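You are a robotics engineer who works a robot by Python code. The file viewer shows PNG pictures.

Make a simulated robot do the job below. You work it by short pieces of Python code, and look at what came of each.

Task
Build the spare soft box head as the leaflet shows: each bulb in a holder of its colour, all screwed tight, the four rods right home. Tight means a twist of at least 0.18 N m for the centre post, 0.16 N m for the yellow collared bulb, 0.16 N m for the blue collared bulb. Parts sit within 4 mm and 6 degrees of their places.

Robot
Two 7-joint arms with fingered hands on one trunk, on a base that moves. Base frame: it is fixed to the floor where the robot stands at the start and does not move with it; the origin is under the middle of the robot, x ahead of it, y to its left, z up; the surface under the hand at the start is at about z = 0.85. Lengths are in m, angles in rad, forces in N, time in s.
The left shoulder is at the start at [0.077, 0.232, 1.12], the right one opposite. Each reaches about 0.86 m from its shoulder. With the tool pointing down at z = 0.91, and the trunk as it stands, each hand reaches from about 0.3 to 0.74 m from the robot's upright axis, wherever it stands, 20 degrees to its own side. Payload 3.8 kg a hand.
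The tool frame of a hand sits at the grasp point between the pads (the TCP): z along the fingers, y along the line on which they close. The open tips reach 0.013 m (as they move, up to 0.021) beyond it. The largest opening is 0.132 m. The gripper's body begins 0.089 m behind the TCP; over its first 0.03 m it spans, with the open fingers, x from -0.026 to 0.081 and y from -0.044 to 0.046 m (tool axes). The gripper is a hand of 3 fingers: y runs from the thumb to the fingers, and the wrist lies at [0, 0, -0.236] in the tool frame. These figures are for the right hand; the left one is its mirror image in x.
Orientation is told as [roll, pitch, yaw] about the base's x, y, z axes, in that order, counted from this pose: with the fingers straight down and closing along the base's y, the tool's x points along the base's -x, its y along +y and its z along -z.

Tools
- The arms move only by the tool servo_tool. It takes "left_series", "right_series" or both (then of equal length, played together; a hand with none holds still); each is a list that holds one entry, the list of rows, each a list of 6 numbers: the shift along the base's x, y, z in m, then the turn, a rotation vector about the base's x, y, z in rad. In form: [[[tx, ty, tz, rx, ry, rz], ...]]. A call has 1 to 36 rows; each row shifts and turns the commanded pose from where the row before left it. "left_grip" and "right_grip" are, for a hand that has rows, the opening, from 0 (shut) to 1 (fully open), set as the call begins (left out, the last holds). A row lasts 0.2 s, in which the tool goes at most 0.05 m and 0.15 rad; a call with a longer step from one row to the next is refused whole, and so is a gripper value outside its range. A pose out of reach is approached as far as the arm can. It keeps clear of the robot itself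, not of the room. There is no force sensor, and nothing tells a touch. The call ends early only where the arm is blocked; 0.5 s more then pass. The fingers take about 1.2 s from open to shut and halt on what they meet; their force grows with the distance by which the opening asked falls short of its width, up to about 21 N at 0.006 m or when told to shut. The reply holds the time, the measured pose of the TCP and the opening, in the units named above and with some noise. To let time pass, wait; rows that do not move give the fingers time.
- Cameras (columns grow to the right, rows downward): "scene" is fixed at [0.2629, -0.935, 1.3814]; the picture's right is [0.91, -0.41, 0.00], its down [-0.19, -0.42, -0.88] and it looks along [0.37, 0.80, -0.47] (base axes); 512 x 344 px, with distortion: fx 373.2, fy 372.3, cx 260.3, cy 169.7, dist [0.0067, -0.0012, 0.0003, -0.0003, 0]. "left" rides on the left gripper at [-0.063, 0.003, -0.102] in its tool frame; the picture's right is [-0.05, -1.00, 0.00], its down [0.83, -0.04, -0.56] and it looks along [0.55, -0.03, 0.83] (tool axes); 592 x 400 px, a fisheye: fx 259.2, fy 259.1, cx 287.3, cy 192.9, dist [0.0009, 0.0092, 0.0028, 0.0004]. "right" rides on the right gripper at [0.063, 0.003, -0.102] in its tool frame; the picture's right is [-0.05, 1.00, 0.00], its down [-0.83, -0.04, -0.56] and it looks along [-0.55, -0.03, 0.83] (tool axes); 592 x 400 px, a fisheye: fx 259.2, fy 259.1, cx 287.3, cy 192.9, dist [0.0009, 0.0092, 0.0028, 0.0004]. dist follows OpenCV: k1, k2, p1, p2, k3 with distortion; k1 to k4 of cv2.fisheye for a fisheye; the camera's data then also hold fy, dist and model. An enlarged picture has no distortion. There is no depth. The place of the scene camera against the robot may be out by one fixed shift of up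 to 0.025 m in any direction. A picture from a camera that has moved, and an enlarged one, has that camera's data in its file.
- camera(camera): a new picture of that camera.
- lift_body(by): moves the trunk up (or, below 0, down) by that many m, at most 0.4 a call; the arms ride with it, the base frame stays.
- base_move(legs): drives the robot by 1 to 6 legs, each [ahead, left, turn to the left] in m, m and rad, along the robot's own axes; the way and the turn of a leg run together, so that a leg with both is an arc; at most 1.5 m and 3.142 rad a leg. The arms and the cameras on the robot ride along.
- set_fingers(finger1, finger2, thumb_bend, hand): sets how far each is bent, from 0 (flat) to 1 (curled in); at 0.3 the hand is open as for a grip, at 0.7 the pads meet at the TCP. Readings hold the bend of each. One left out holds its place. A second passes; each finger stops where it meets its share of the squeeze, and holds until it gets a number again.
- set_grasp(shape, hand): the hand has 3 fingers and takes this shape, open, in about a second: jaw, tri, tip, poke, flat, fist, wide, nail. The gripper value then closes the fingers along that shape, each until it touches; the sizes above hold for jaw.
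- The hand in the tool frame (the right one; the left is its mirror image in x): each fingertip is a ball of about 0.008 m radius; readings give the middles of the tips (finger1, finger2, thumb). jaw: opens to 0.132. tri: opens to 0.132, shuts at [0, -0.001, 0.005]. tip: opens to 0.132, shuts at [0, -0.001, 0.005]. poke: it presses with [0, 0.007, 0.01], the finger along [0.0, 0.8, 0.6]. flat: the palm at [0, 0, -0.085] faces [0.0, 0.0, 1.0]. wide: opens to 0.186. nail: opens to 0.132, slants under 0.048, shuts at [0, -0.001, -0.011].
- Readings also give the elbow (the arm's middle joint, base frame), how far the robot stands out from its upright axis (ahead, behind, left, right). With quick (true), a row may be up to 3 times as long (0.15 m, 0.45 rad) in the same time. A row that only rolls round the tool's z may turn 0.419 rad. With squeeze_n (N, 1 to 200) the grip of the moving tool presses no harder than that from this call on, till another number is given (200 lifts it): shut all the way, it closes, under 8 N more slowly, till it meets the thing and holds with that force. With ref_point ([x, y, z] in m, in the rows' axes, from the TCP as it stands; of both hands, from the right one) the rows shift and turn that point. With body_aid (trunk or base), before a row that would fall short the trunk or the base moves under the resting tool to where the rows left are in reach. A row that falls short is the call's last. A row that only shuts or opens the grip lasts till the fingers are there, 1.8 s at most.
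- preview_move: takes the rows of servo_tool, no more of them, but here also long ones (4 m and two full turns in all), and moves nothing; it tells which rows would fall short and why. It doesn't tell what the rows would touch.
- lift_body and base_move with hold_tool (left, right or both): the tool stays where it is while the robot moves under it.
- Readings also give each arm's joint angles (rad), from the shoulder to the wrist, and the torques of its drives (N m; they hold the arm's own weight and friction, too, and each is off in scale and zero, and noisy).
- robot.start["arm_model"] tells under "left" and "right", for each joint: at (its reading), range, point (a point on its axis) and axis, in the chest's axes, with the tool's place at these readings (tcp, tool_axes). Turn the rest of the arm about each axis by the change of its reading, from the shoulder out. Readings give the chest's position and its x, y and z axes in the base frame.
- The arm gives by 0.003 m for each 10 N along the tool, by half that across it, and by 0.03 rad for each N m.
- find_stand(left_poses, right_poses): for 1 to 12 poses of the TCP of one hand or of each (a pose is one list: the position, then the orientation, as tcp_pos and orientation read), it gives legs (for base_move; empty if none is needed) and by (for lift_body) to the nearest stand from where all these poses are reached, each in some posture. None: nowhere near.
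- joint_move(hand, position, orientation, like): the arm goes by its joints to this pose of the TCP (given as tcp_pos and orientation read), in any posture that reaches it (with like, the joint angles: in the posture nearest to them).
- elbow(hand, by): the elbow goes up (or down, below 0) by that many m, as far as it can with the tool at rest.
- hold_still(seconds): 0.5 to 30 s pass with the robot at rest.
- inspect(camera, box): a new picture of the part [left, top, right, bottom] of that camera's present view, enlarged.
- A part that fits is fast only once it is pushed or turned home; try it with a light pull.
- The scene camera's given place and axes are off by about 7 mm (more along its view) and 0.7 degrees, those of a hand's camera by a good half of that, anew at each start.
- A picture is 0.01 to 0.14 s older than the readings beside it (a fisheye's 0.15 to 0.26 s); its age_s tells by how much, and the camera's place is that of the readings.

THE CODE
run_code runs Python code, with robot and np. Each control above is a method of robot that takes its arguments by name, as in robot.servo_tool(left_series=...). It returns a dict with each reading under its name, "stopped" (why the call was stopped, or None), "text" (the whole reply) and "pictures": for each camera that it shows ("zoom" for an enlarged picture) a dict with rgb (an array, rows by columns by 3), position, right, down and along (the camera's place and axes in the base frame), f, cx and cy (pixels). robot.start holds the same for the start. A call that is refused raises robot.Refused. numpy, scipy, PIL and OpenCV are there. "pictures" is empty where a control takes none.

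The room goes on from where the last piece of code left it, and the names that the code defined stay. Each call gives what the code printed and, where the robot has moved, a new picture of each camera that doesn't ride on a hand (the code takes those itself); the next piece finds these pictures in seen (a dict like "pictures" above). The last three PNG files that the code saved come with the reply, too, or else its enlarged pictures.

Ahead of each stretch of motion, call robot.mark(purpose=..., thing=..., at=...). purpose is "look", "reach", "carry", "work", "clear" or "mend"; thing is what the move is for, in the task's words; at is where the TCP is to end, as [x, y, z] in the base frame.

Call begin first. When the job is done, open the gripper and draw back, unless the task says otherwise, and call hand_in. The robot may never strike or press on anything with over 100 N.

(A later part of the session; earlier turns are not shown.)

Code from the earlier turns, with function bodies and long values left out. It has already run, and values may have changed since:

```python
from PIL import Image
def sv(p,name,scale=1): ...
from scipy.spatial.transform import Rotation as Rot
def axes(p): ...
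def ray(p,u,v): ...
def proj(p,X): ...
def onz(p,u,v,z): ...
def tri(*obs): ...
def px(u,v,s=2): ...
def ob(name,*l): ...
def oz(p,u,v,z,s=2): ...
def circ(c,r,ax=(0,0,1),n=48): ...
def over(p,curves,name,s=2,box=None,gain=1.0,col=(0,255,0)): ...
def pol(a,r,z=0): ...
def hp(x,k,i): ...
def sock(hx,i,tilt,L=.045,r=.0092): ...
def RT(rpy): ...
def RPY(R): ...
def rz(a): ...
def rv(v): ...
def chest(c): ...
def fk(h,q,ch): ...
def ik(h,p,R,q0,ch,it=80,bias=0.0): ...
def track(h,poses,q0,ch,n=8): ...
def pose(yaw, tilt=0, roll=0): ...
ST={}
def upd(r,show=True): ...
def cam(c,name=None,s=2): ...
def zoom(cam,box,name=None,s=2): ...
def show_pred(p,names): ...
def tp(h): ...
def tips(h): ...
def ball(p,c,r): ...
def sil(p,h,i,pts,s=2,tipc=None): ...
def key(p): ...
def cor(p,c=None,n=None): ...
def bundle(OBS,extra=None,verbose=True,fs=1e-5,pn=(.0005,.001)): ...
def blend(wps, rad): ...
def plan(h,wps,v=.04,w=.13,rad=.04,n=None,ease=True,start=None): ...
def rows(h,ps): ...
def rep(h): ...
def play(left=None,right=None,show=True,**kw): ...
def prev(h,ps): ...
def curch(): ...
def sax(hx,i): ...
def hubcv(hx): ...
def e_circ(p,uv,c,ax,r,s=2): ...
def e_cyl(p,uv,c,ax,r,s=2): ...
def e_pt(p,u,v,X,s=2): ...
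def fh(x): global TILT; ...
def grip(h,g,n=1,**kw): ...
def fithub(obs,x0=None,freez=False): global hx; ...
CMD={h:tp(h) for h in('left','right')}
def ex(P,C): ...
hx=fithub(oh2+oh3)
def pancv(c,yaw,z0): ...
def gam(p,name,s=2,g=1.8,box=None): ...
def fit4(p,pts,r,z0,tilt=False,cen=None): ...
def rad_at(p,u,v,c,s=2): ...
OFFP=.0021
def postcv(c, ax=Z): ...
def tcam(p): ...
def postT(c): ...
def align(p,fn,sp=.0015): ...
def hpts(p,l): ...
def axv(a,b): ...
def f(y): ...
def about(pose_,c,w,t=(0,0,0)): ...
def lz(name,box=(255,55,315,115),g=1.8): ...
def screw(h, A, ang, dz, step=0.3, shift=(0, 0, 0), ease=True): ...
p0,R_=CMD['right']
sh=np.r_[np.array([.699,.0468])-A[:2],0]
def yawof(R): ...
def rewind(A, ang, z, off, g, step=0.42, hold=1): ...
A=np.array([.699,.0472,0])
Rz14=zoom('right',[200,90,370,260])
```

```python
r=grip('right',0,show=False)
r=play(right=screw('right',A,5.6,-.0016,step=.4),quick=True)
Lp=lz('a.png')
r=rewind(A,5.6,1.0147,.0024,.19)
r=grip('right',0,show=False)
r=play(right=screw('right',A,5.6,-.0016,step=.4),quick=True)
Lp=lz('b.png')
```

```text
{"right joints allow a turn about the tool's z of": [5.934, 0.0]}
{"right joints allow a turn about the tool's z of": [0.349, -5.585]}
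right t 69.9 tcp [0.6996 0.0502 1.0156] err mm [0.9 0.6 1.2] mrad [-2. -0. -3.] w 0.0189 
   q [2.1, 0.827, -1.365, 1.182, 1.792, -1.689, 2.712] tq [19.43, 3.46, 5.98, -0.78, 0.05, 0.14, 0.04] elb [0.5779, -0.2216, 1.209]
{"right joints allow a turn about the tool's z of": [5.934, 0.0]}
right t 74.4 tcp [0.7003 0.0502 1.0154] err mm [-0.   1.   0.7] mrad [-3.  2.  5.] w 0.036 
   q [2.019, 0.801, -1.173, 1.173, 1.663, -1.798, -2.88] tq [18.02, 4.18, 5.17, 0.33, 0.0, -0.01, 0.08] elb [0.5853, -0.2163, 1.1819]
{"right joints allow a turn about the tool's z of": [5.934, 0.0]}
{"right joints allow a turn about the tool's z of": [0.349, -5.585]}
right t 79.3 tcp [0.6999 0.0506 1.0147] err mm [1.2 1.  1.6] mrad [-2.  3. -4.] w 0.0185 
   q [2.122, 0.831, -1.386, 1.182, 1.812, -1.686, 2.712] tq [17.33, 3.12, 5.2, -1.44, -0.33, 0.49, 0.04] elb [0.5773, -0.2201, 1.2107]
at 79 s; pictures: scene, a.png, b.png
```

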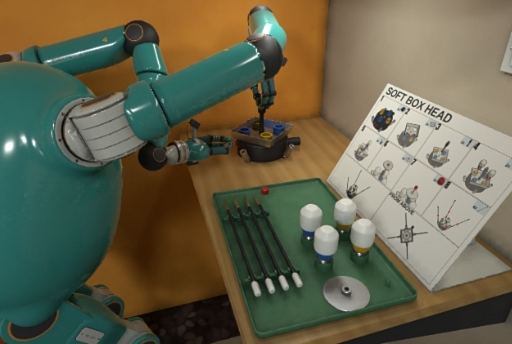

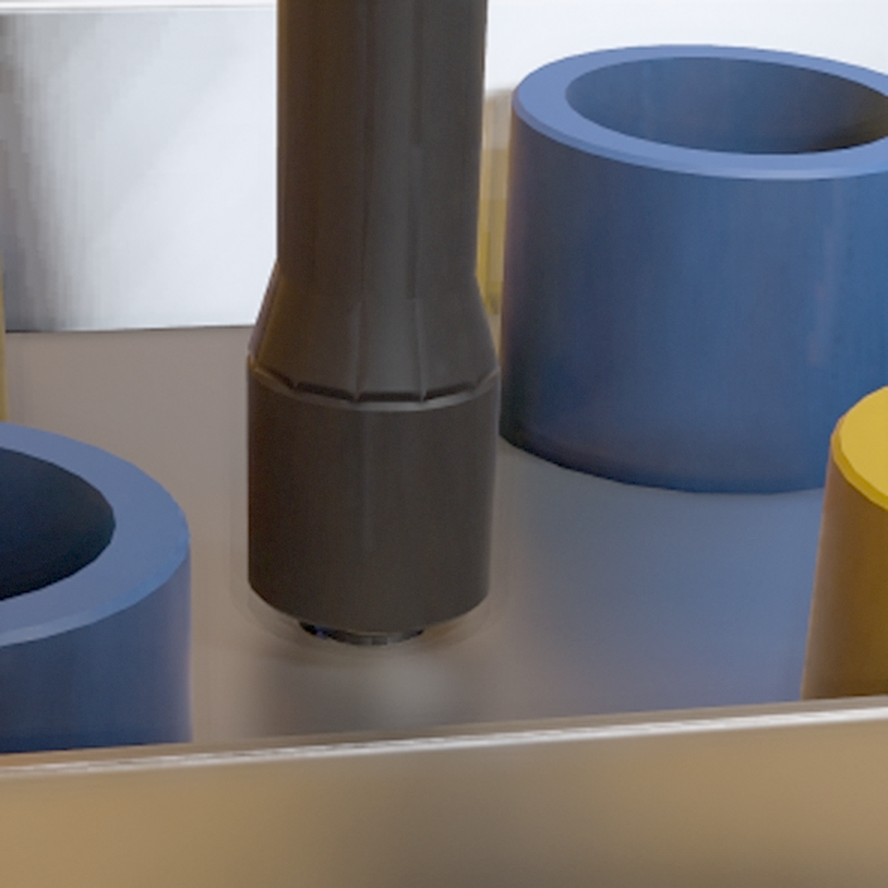

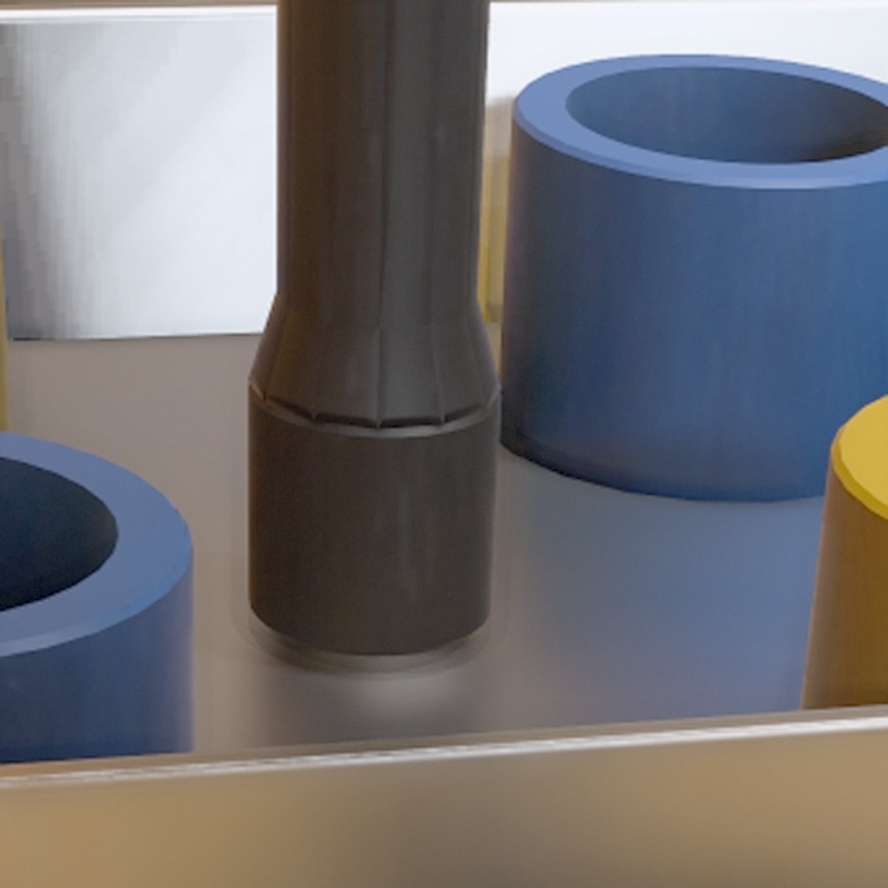

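```python
r=rewind(A,4.9,1.0135,.0024,.19)
r=grip('right',0,show=False)
def yawerr(): return Rot.from_matrix(tp('right')[1]@CMD['right'][1].T).as_rotvec()[2]
_play=play
def play(*a,**k):
    import io,contextlib
    b=io.StringIO()
    with contextlib.redirect_stdout(b): r=_play(*a,**k)
    t=''.join(l+'\n' for l in b.getvalue().splitlines() if not(l.startswith('{"') and 'joints allow' in l and l.count(': ')==1))
    print(t,end='');return r
tot=0
for ang in (2.0,.4,.4,.4,.4):
    r=play(right=screw('right',A,ang,-.00024*ang,step=.35),quick=True,show=False);tot+=ang
    print(tot,'tq7',ST['right_joint torques'][6],'yaw err',yawerr(),ST['right_fingertips'])
    if ST['right_joint torques'][6]>.2:break
Lp=lz('a.png');Rz14=zoom('right',[200,90,370,260],'b.png',1)
```

```text
{"right joints allow a turn about the tool's z of": [5.236, -0.698]}
right t 83.4 tcp [0.7006 0.0498 1.0155] err mm [-0.7  1.9  2. ] mrad [ 2. -4.  1.] w 0.0347 
   q [2.012, 0.806, -1.183, 1.183, 1.665, -1.782, -2.176] tq [17.95, 3.84, 5.25, -0.12, -0.04, 0.05, 0.09] elb [0.5844, -0.2203, 1.1874]
{"right joints allow a turn about the tool's z of": [5.236, -0.698]}
2.0 tq7 0.05 yaw err 0.0014632469651486106 [[0.0123, 0.0169, 0.0064], [-0.012, 0.0168, 0.0053], [-0.0005, -0.0171, 0.0035]]
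2.4 tq7 0.05 yaw err -0.0065367525471022635 [[0.0123, 0.0169, 0.0064], [-0.012, 0.0168, 0.0053], [-0.0005, -0.0171, 0.0035]]
2.8 tq7 0.04 yaw err -0.005536752085705617 [[0.0123, 0.0157, 0.0058], [-0.012, 0.0168, 0.0053], [-0.0005, -0.0171, 0.0035]]
3.1999999999999997 tq7 0.1 yaw err -0.0005357523234554518 [[0.012, 0.0165, 0.0045], [-0.012, 0.0168, 0.0053], [0.0002, -0.016, 0.0041]]
3.5999999999999996 tq7 0.11 yaw err 0.00046324710546187975 [[0.012, 0.0165, 0.0045], [-0.012, 0.0168, 0.0053], [0.0002, -0.016, 0.0041]]
at 91 s; pictures: scene, a.png, b.png
```

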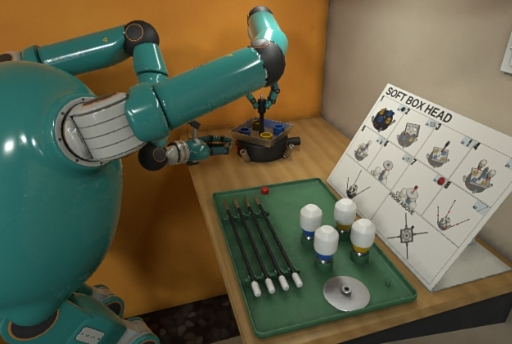

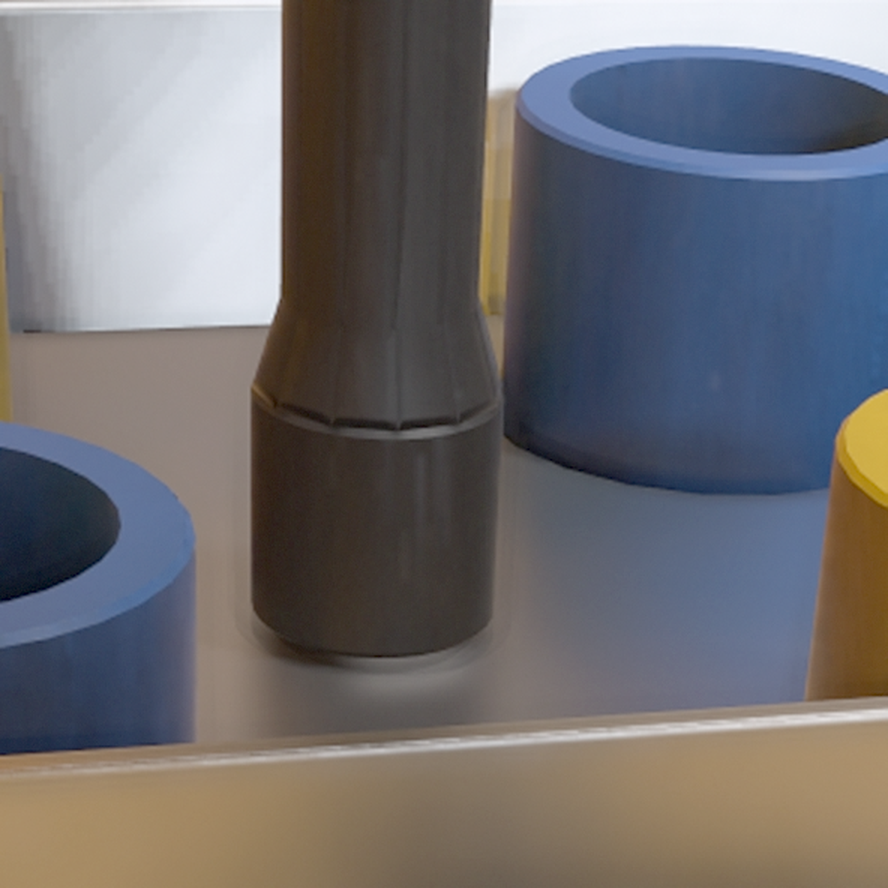

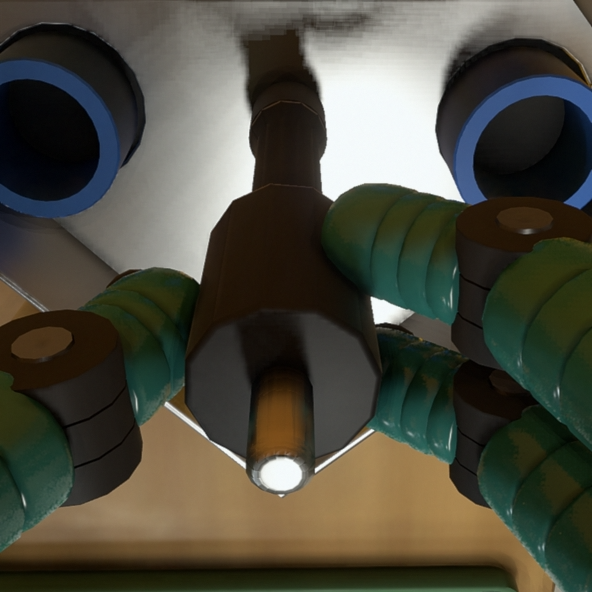

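```python
ims=[]
for ang in (.4,.4,.4):
    r=play(right=screw('right',A,ang,-.0002*ang,step=.35),quick=True,show=False);tot+=ang
    print(tot,'tq7',ST['right_joint torques'][6],'yaw err',yawerr(),ST['right_joint angles'][6],ST['right_fingertips'])
    ims.append(zoom('right',[200,90,370,260])['rgb'])
    if ST['right_joint torques'][6]>.3:break
Lp=lz('a.png')
def strip(ims,name,g=1.8): Image.fromarray((255*(np.hstack(ims)/255.)**(1/g)).astype('uint8')).save(name)
strip(ims,'b.png')
```

```text
3.9999999999999996 tq7 0.11 yaw err 0.0024632472476268305 1.829 [[0.012, 0.0165, 0.0045], [-0.012, 0.0168, 0.0053], [0.0002, -0.016, 0.0041]]
4.3999999999999995 tq7 0.04 yaw err -0.0015412502419759222 2.225 [[0.0123, 0.0159, 0.0066], [-0.012, 0.0168, 0.0053], [0.0005, -0.0171, 0.0037]]
4.8 tq7 0.11 yaw err 0.000463247298481704 2.616 [[0.0123, 0.0159, 0.0066], [-0.012, 0.0168, 0.0053], [0.0005, -0.0171, 0.0037]]
at 94 s; pictures: scene, a.png, b.png
```

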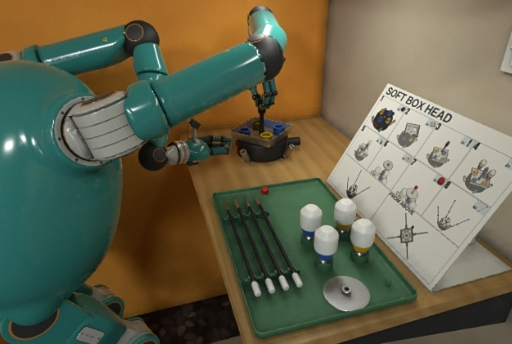

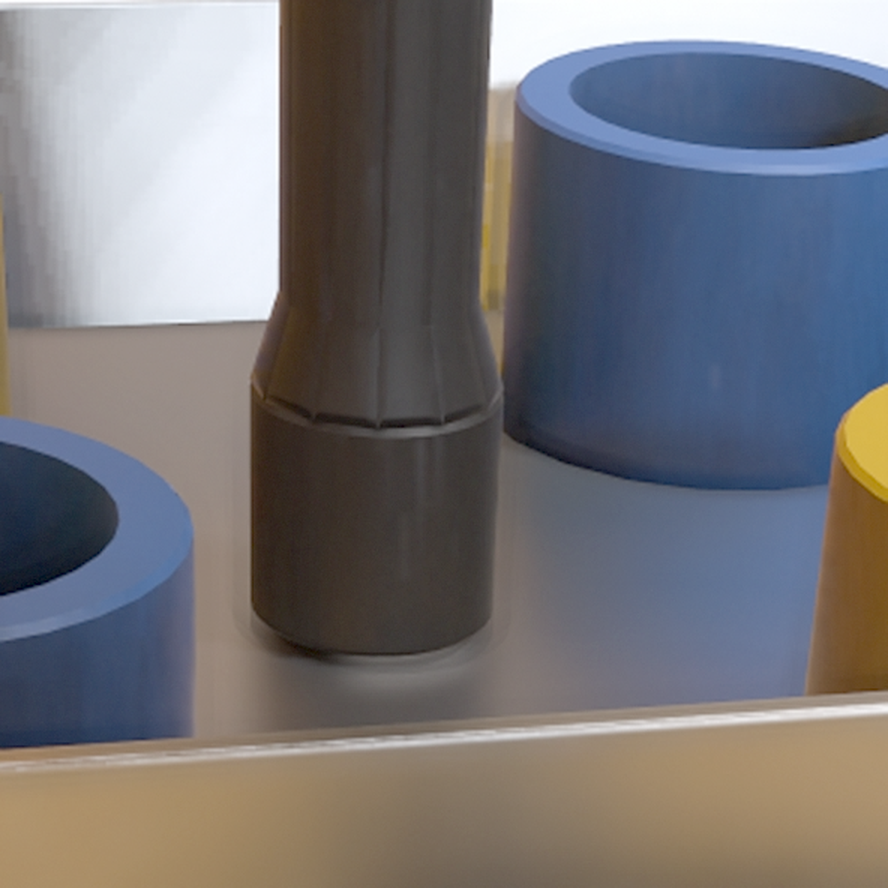

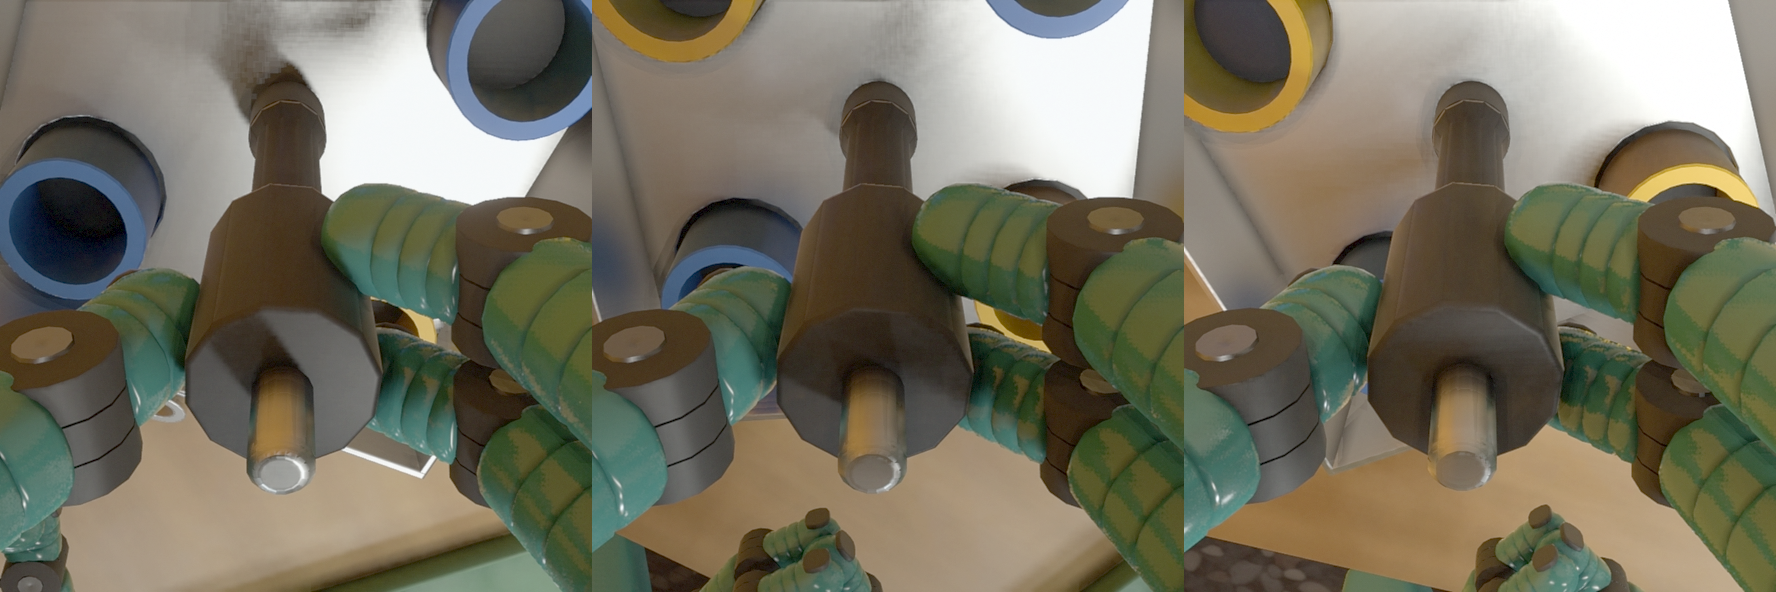

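```python
r=rewind(A,3.6,1.0125,.0024,.19)
r=grip('right',0,show=False)
ims=[zoom('right',[200,90,370,260])['rgb']];tot=0
for ang in (.5,)*7:
    r=play(right=screw('right',A,ang,-.0002*ang,step=.35),quick=True,show=False);tot+=ang
    print(tot,'tq7',ST['right_joint torques'][6],'yaw err',round(yawerr(),4),ST['right_joint angles'][6],ST['right_fingertips'])
    ims.append(zoom('right',[200,90,370,260])['rgb'])
    if ST['right_joint torques'][6]>.19:break
Lp=lz('a.png');strip(ims[-3:],'b.png')
```

```text
right t 97.9 tcp [0.6997 0.0444 1.0158] err mm [-0.8 -0.9  3.3] mrad [ 3. -2. -5.] w 0.0364 
   q [2.035, 0.827, -1.211, 1.199, 1.695, -1.772, -0.969] tq [18.14, 4.38, 5.18, 0.09, 0.03, -0.02, 0.08] elb [0.5824, -0.2245, 1.1879]
0.5 tq7 0.15 yaw err 0.0005 -0.473 [[0.0117, 0.0157, 0.0049], [-0.0119, 0.0179, 0.0047], [-0.0002, -0.0157, 0.0043]]
1.0 tq7 0.09 yaw err -0.0035 0.038 [[0.0118, 0.0144, 0.0048], [-0.0129, 0.0172, 0.0043], [-0.0002, -0.0157, 0.0043]]
1.5 tq7 0.05 yaw err 0.0015 0.538 [[0.0126, 0.016, 0.0058], [-0.012, 0.0178, 0.0052], [-0.0002, -0.0157, 0.0043]]
2.0 tq7 0.11 yaw err 0.0015 1.031 [[0.0126, 0.016, 0.0058], [-0.0115, 0.0175, 0.0046], [-0.0002, -0.0157, 0.0043]]
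2.5 tq7 0.12 yaw err -0.0025 1.529 [[0.0126, 0.016, 0.0058], [-0.0129, 0.0184, 0.0048], [-0.0002, -0.0157, 0.0043]]
3.0 tq7 0.13 yaw err 0.0005 2.028 [[0.0126, 0.016, 0.0058], [-0.0125, 0.0172, 0.0042], [-0.0002, -0.0157, 0.0043]]
3.5 tq7 0.12 yaw err -0.0025 2.52 [[0.0118, 0.0147, 0.0044], [-0.0125, 0.0172, 0.0042], [-0.0002, -0.0157, 0.0043]]
at 107 s; pictures: scene, a.png, b.png
```

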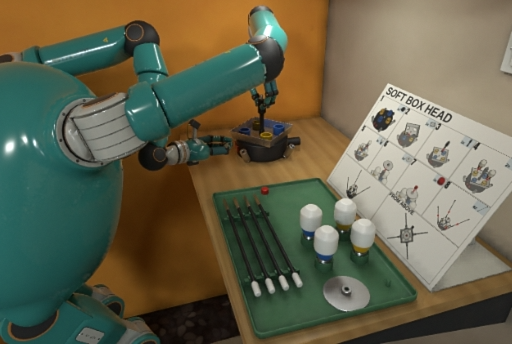

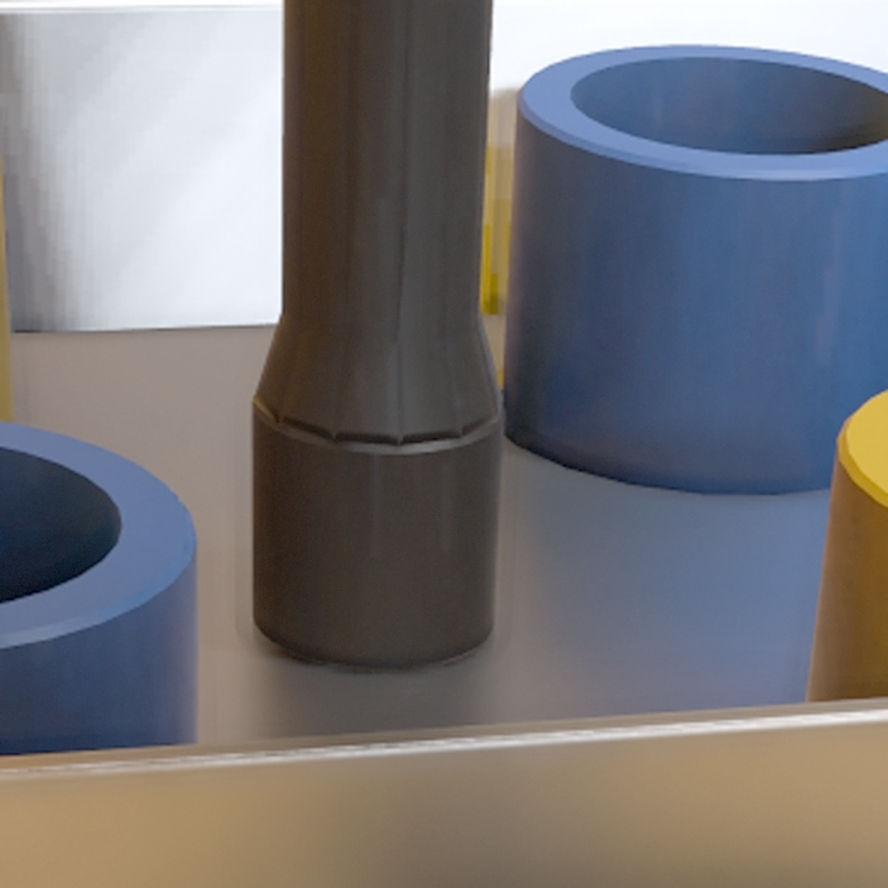

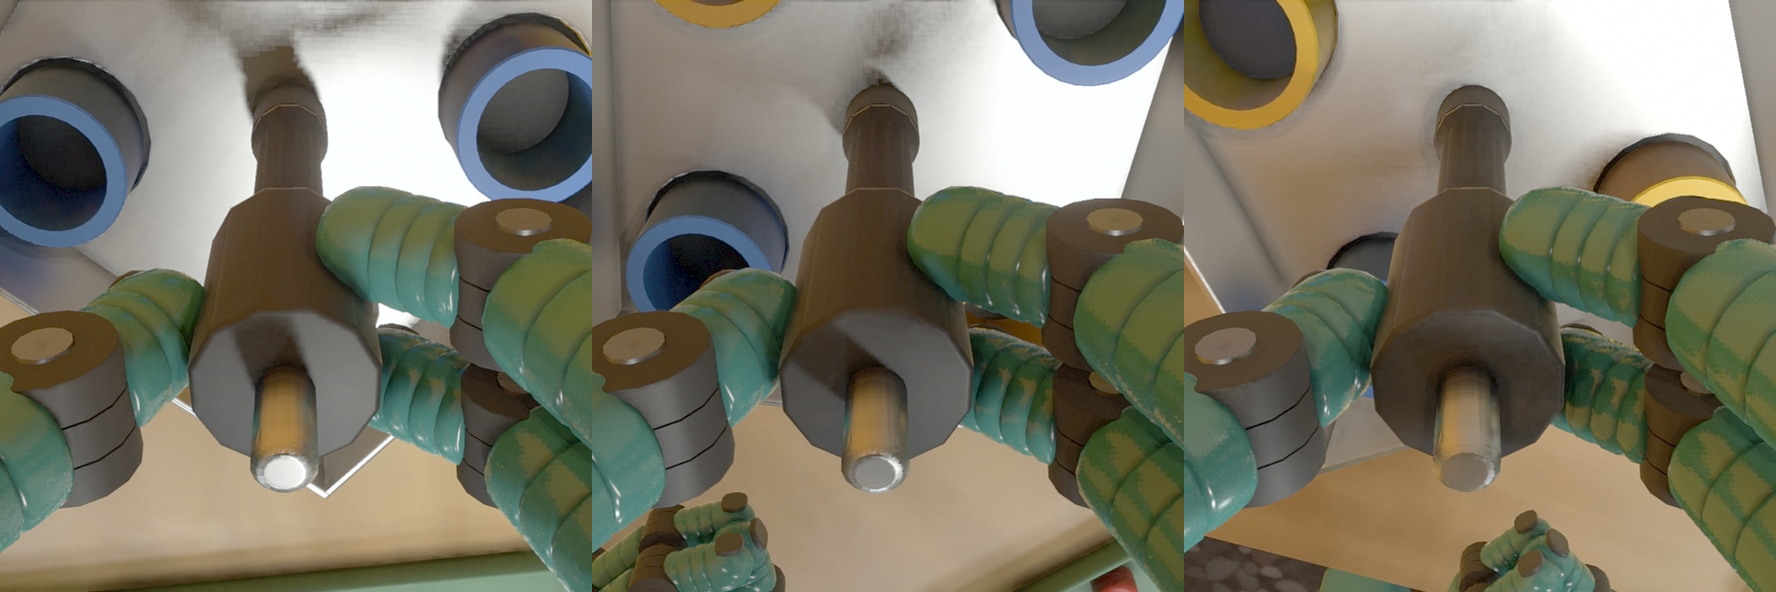

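```python
r=play(right=screw('right',A,.36,-.0001,step=.2),quick=True);print(ST['right_fingertips'])
ims.append(zoom('right',[200,90,370,260])['rgb']);Lp=lz('a.png');strip(ims[-2:],'b.png')
```

```text
right t 108.4 tcp [0.6996 0.0487 1.0152] err mm [ 0.5 -0.9  3.5] mrad [-1. -1. -1.] w 0.0184 
   q [2.124, 0.836, -1.393, 1.189, 1.815, -1.677, 2.871] tq [18.56, 4.45, 5.56, -0.59, 0.38, -0.57, 0.14] elb [0.5775, -0.2218, 1.209]
[[0.0118, 0.0147, 0.0044], [-0.0125, 0.0172, 0.0042], [-0.0002, -0.0157, 0.0043]]
at 108 s; pictures: scene, a.png, b.png
```

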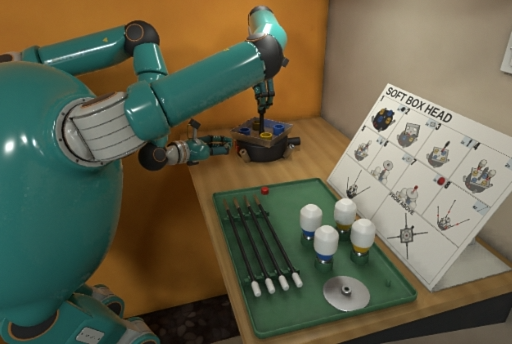

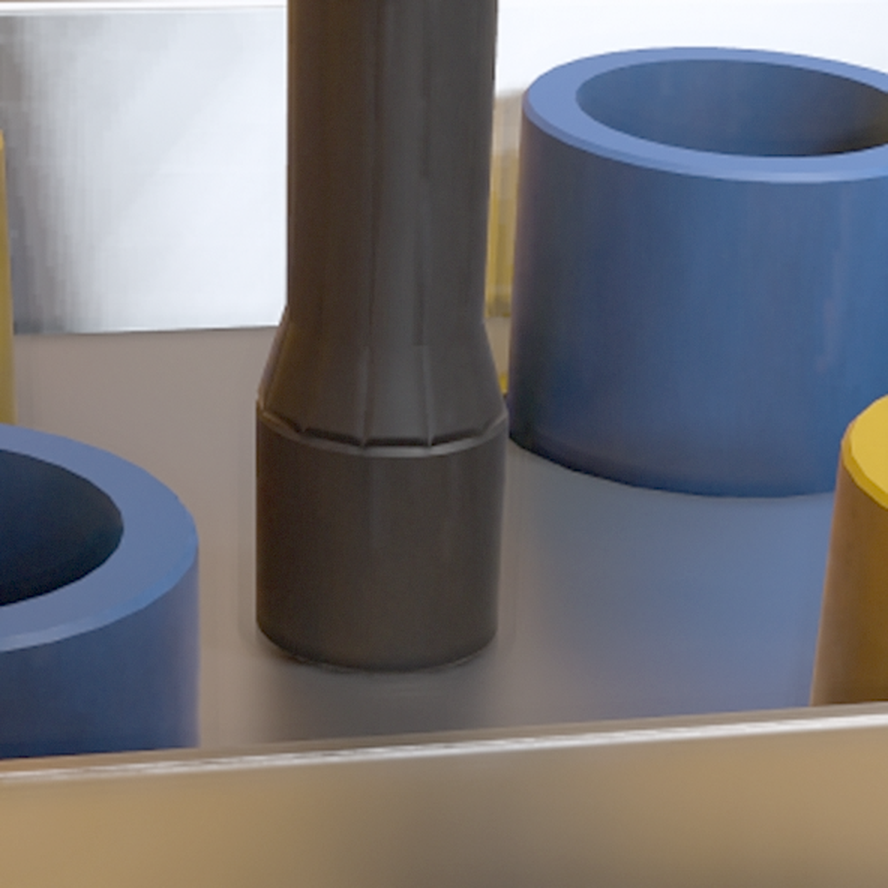

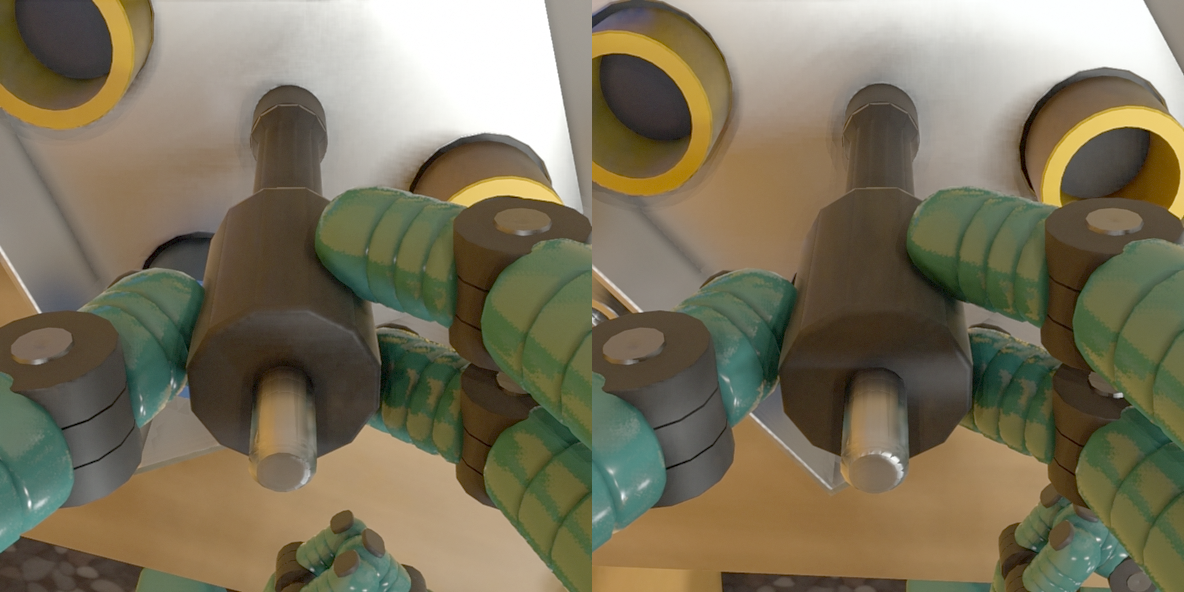

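```python
r=rewind(A,3.6,1.0135,.0024,.19)
r=grip('right',0,show=False)
ims=[zoom('right',[200,90,370,260])['rgb']];tot=0
for ang in (.35,)*9:
    r=play(right=screw('right',A,ang,-.0002*ang,step=.35),quick=True,show=False);tot+=ang
    print(round(tot,2),'tq7',ST['right_joint torques'][6],'yaw err',round(yawerr(),4),ST['right_joint angles'][6],ST['right_fingertips'])
    ims.append(zoom('right',[200,90,370,260])['rgb'])
    if ST['right_joint torques'][6]>.24:break
Lp=lz('a.png');strip(ims[-3:],'b.png')
```

```text
right t 112.5 tcp [0.6995 0.0453 1.0173] err mm [-0.4  0.3  3.8] mrad [ 0. -0. -3.] w 0.0364 
   q [2.053, 0.831, -1.215, 1.203, 1.703, -1.777, -0.703] tq [17.47, 3.89, 5.24, 0.09, -0.01, 0.02, 0.12] elb [0.5872, -0.2223, 1.1879]
0.35 tq7 0.13 yaw err -0.0035 -0.351 [[0.012, 0.0159, 0.0055], [-0.0115, 0.0161, 0.0046], [0.0006, -0.0181, 0.0036]]
0.7 tq7 0.14 yaw err 0.0005 -0.005 [[0.0119, 0.0146, 0.0055], [-0.0115, 0.0161, 0.0046], [0.0002, -0.0174, 0.0033]]
1.05 tq7 0.29 yaw err 0.0035 0.346 [[0.0119, 0.0146, 0.0055], [-0.0115, 0.0161, 0.0046], [0.0002, -0.0174, 0.0033]]
at 117 s; pictures: scene, a.png, b.png
```

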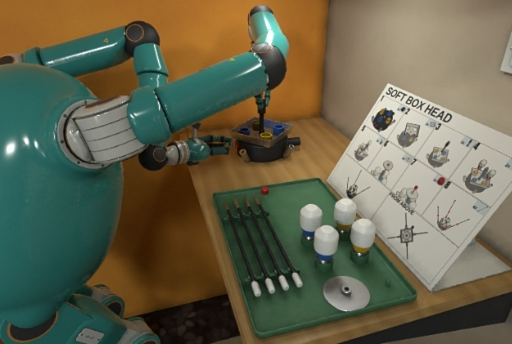

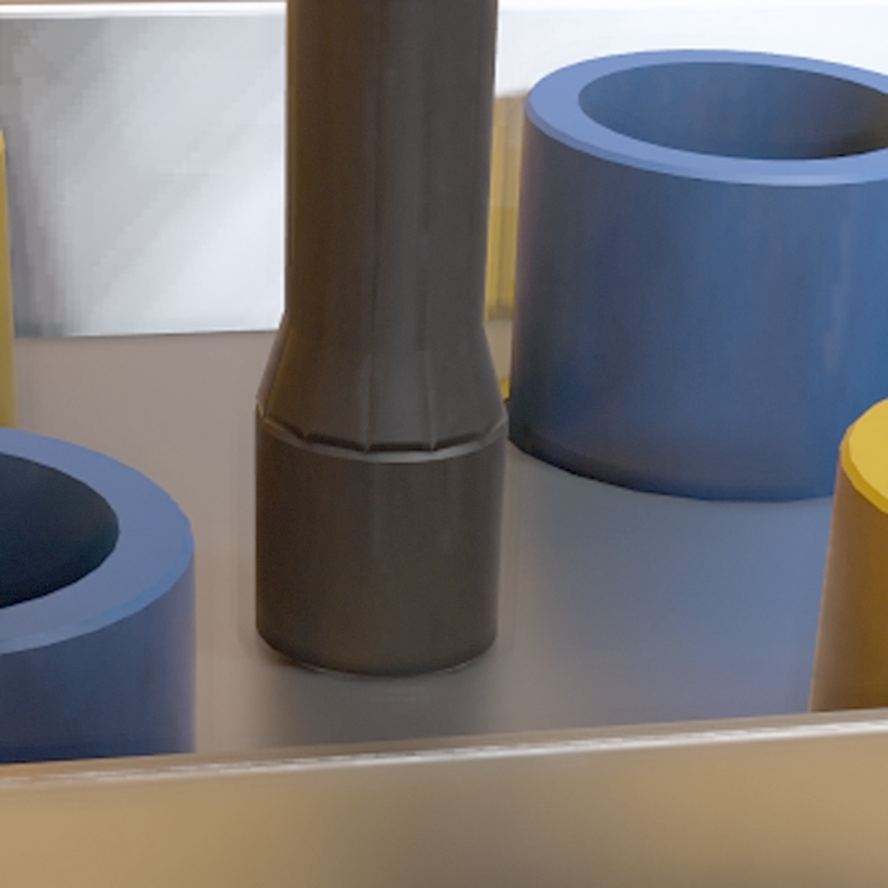

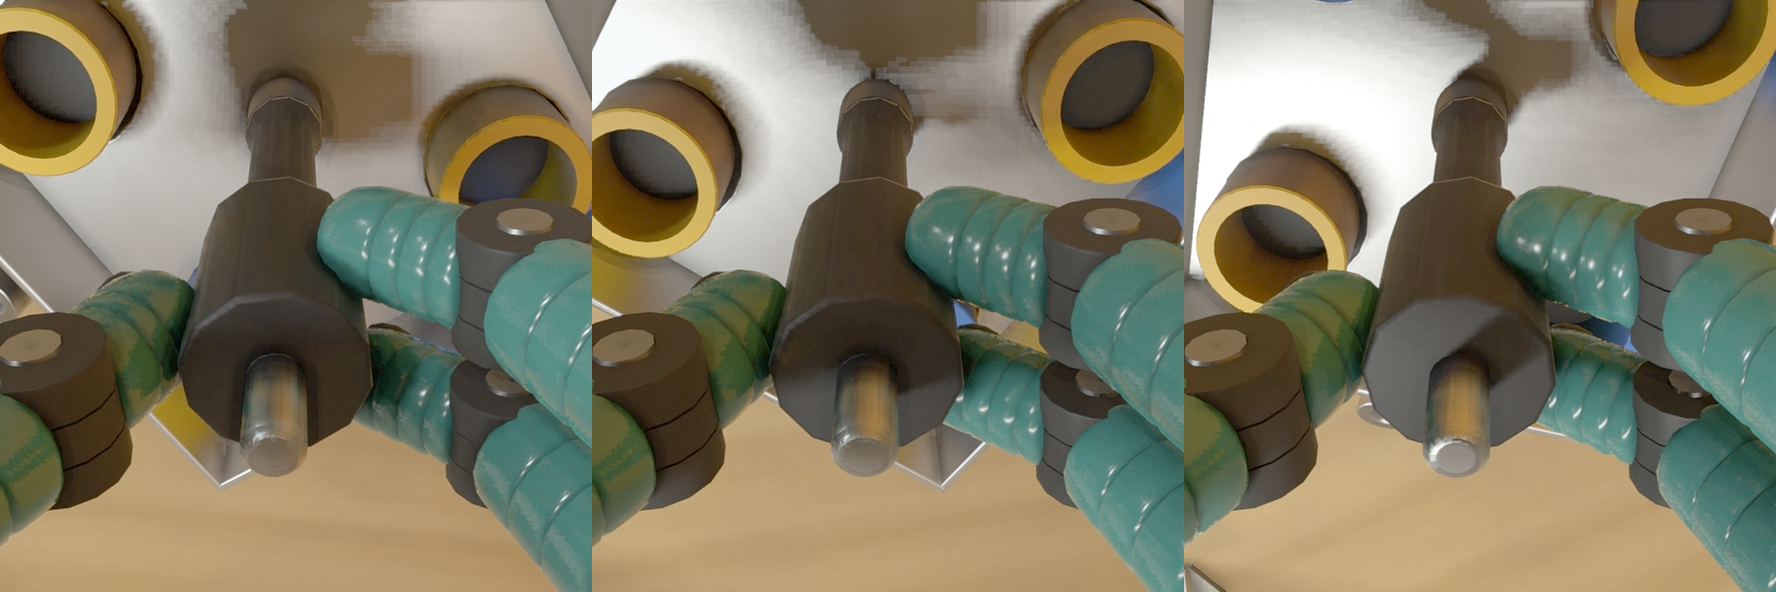

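```python
Sa=zoom('scene',[225,105,305,165])
r=play(right=screw('right',A,.14,0,step=.1),quick=True);print(ST['right_fingertips'])
ims.append(zoom('right',[200,90,370,260])['rgb']);Lp=lz('a.png');strip(ims[-2:],'b.png')
Sb=zoom('scene',[225,105,305,165]);over(Sb,hubcv(hx),'c.png',3)
```

```text
right t 117.8 tcp [0.6975 0.0457 1.0159] err mm [0.2 0.2 2.6] mrad [ 5. -1.  5.] w 0.0192 
   q [2.059, 0.843, -1.232, 1.22, 1.719, -1.761, 0.485] tq [18.19, 5.23, 5.8, -0.26, 0.14, -0.53, 0.31] elb [0.5832, -0.2253, 1.1903]
[[0.0119, 0.0146, 0.0055], [-0.0115, 0.0161, 0.0046], [0.0002, -0.0174, 0.0033]]
at 118 s; pictures: scene, a.png, b.png, c.png
```

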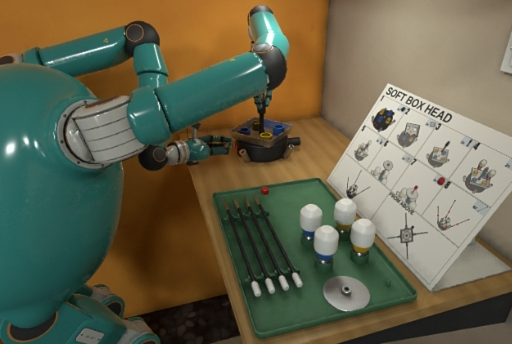

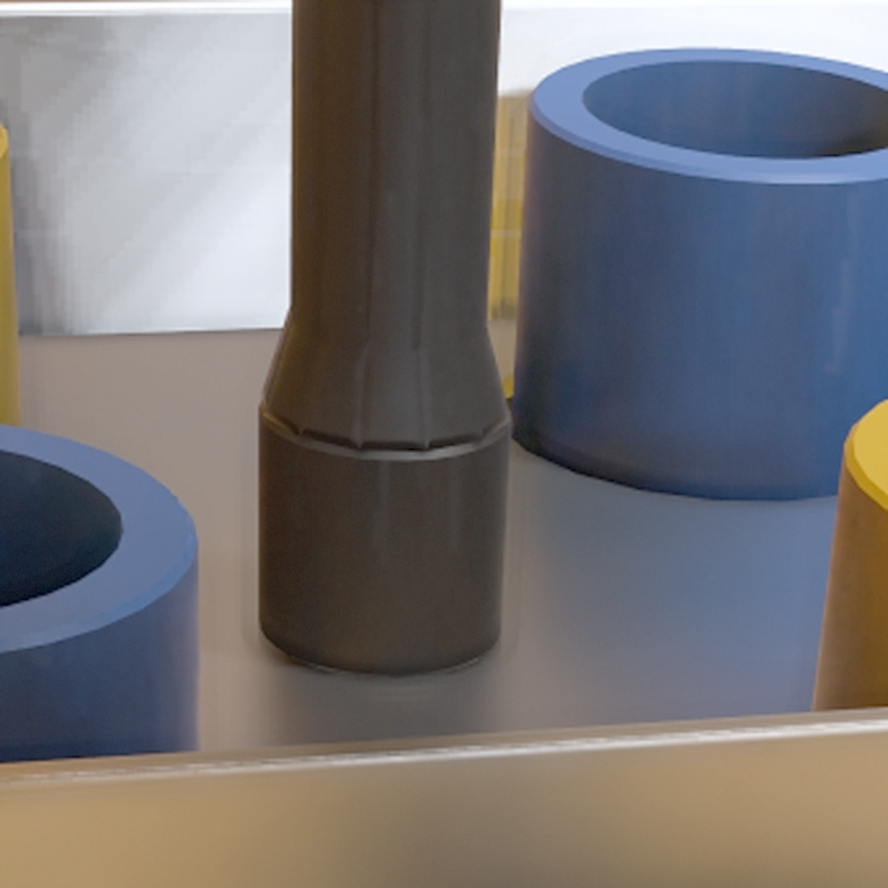

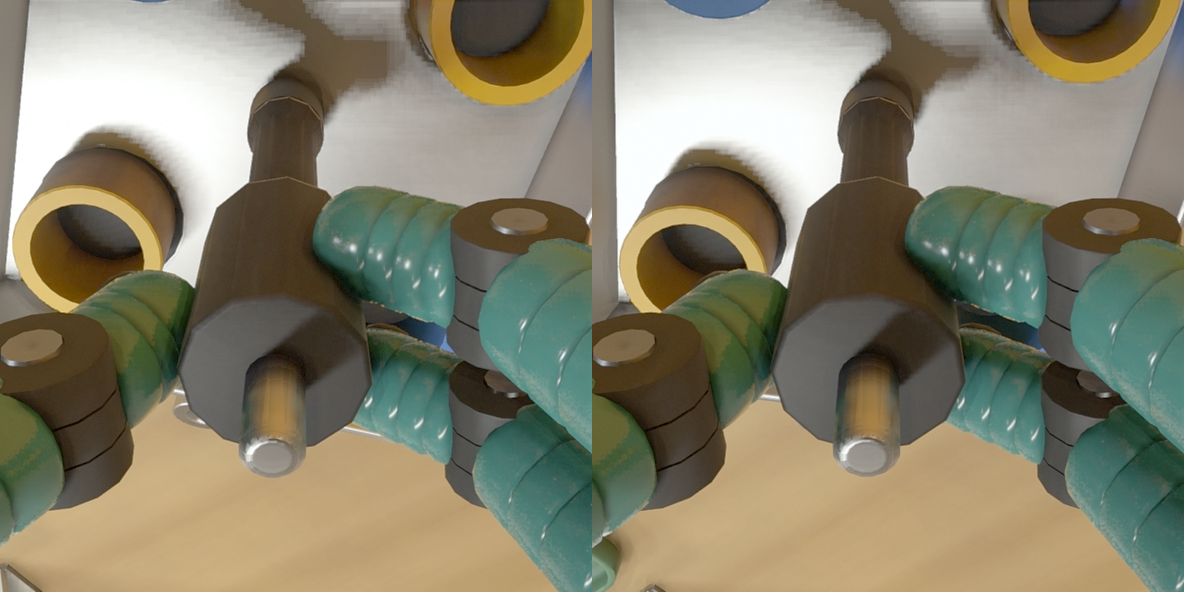

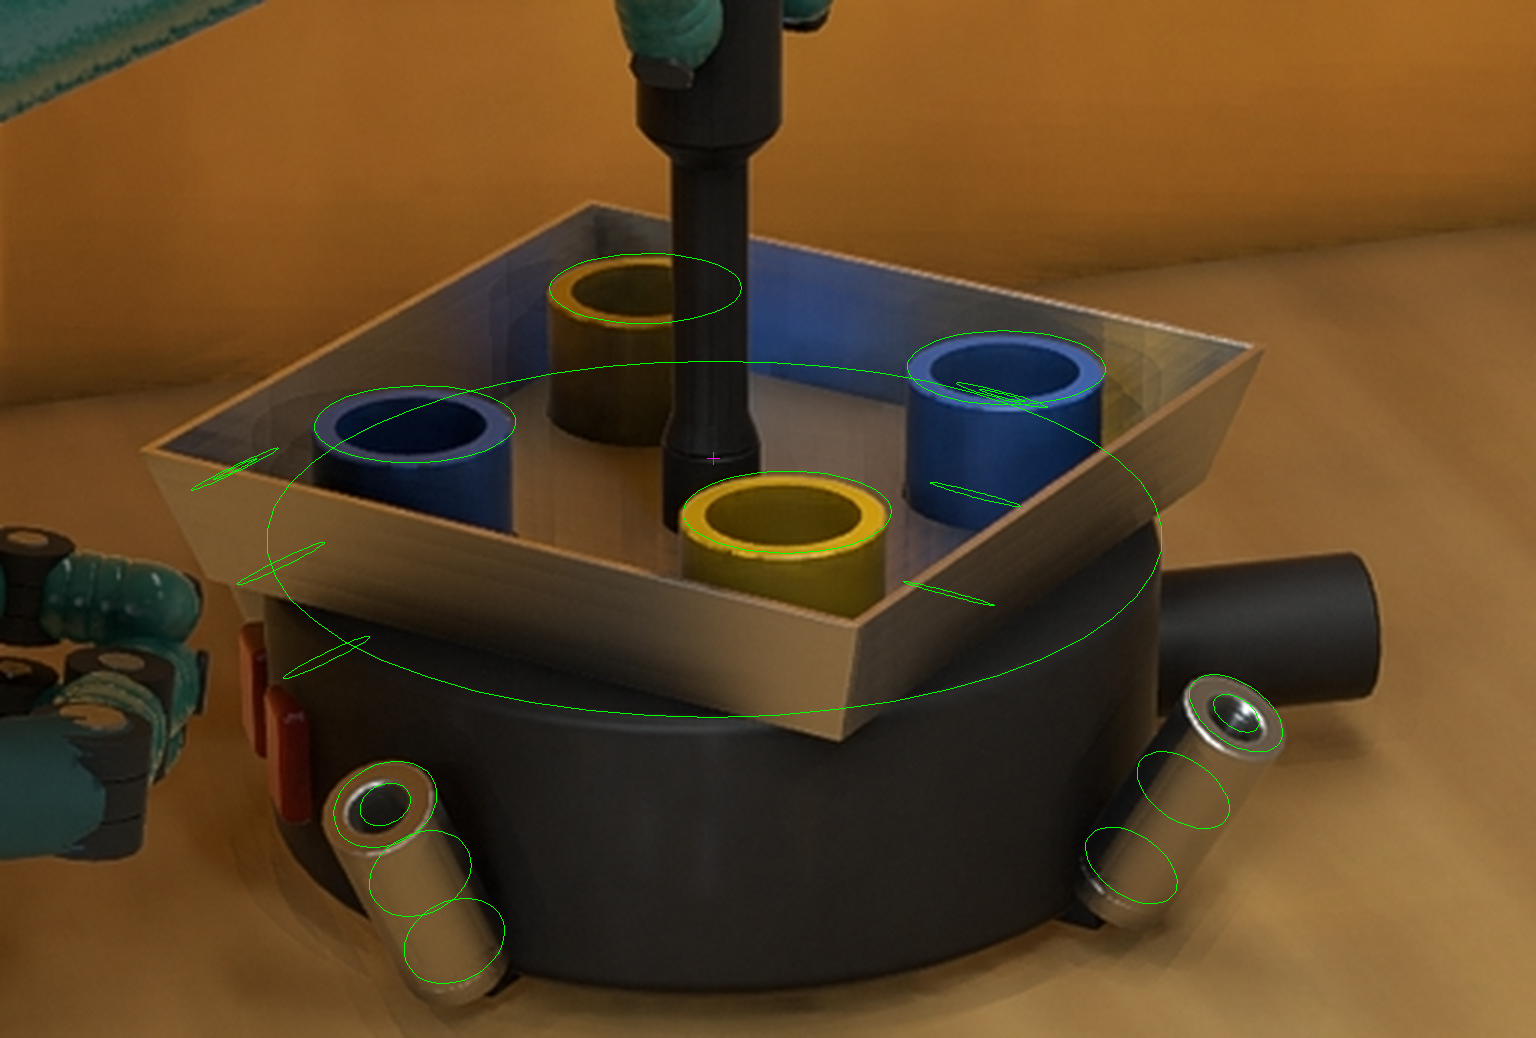

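```python
r=play(right=screw('right',A,.18,0,step=.12),quick=True);print(ST['right_fingertips'])
ims.append(zoom('right',[200,90,370,260])['rgb']);Lp=lz('a.png');strip(ims[-2:],'b.png')
r=upd(robot.hold_still(seconds=.5),False);print(ST['right_joint torques'])
```

```text
right t 118.6 tcp [0.6973 0.0454 1.017 ] err mm [ 0.3 -0.4  3.7] mrad [2. 3. 6.] w 0.0191 
   q [2.073, 0.841, -1.265, 1.211, 1.74, -1.747, 0.658] tq [19.03, 4.45, 6.02, -0.89, -0.18, -0.09, 0.33] elb [0.5811, -0.224, 1.1943]
[[0.0119, 0.0146, 0.0055], [-0.0115, 0.0161, 0.0046], [0.0002, -0.0174, 0.0033]]
[18.96, 4.53, 5.86, -0.94, -0.14, -0.1, 0.28]
at 119 s; pictures: scene, a.png, b.png
```

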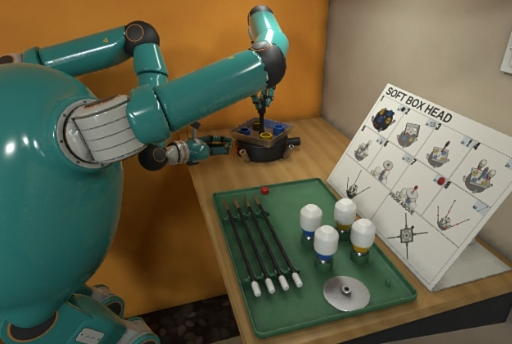

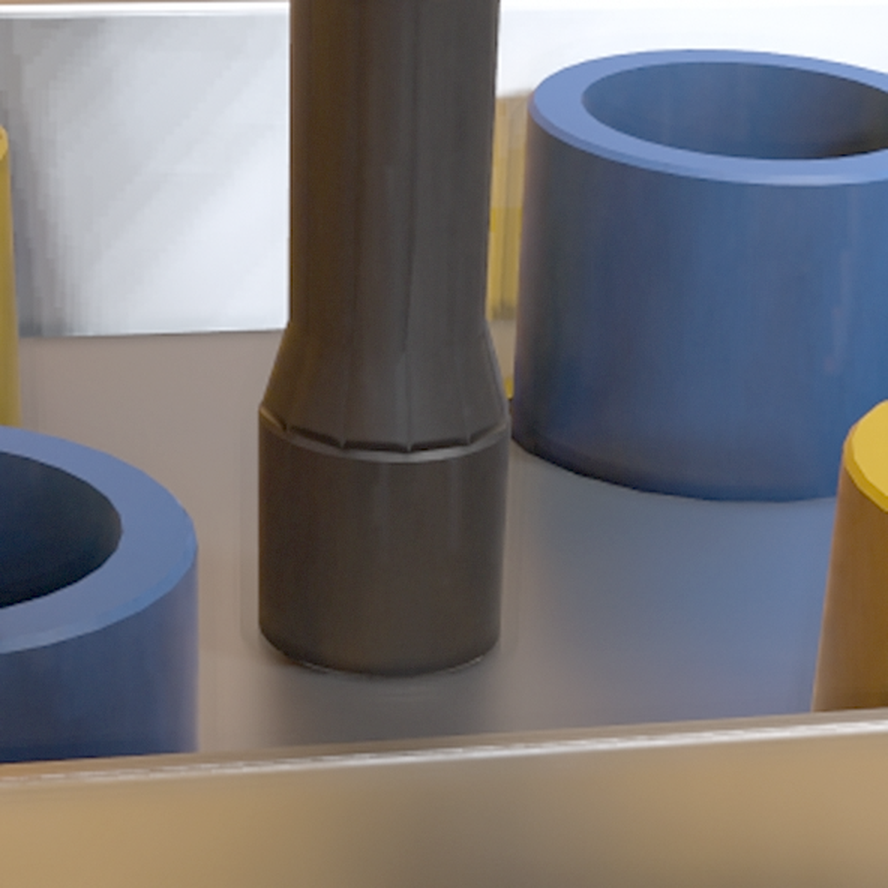

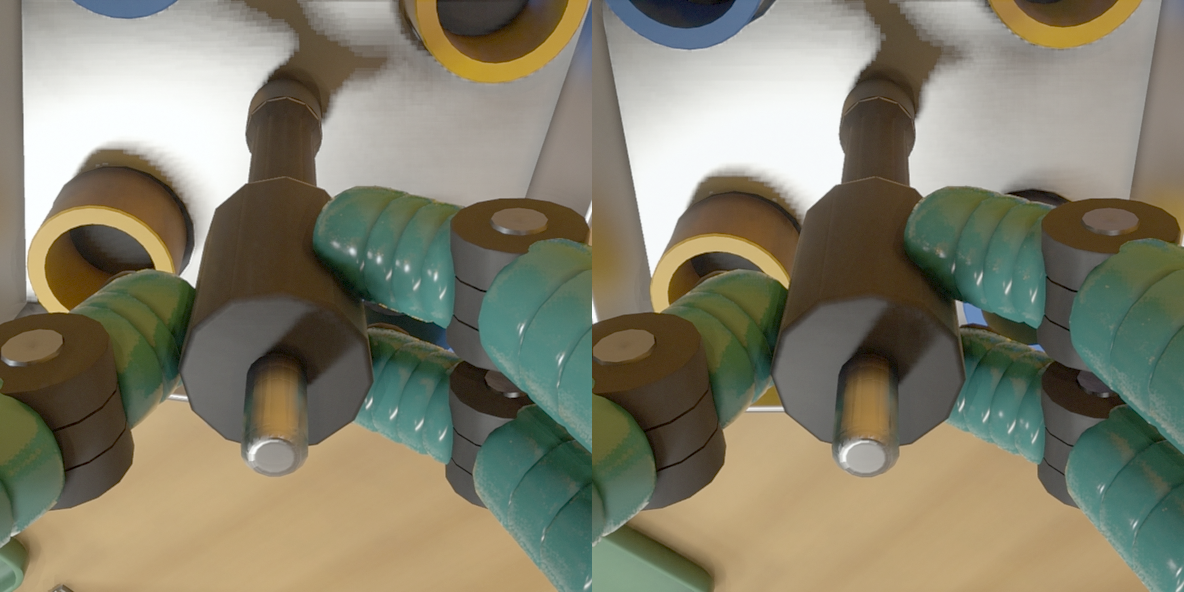

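```python
r=play(right=screw('right',A,.25,0,step=.15),quick=True);print(ST['right_fingertips'])
ims.append(zoom('right',[200,90,370,260])['rgb']);Lp=lz('a.png');strip(ims[-2:],'b.png')
```

```text
right t 120.0 tcp [0.6959 0.047  1.0169] err mm [-0.8  0.6  3.6] mrad [ 4. -1. -2.] w 0.0188 
   q [2.073, 0.841, -1.265, 1.213, 1.74, -1.745, 0.915] tq [19.52, 5.94, 6.01, -1.41, -0.35, -0.62, 0.37] elb [0.5811, -0.224, 1.1943]
[[0.0123, 0.0142, 0.0048], [-0.0115, 0.0161, 0.0046], [0.0002, -0.0174, 0.0033]]
at 120 s; pictures: scene, a.png, b.png
```

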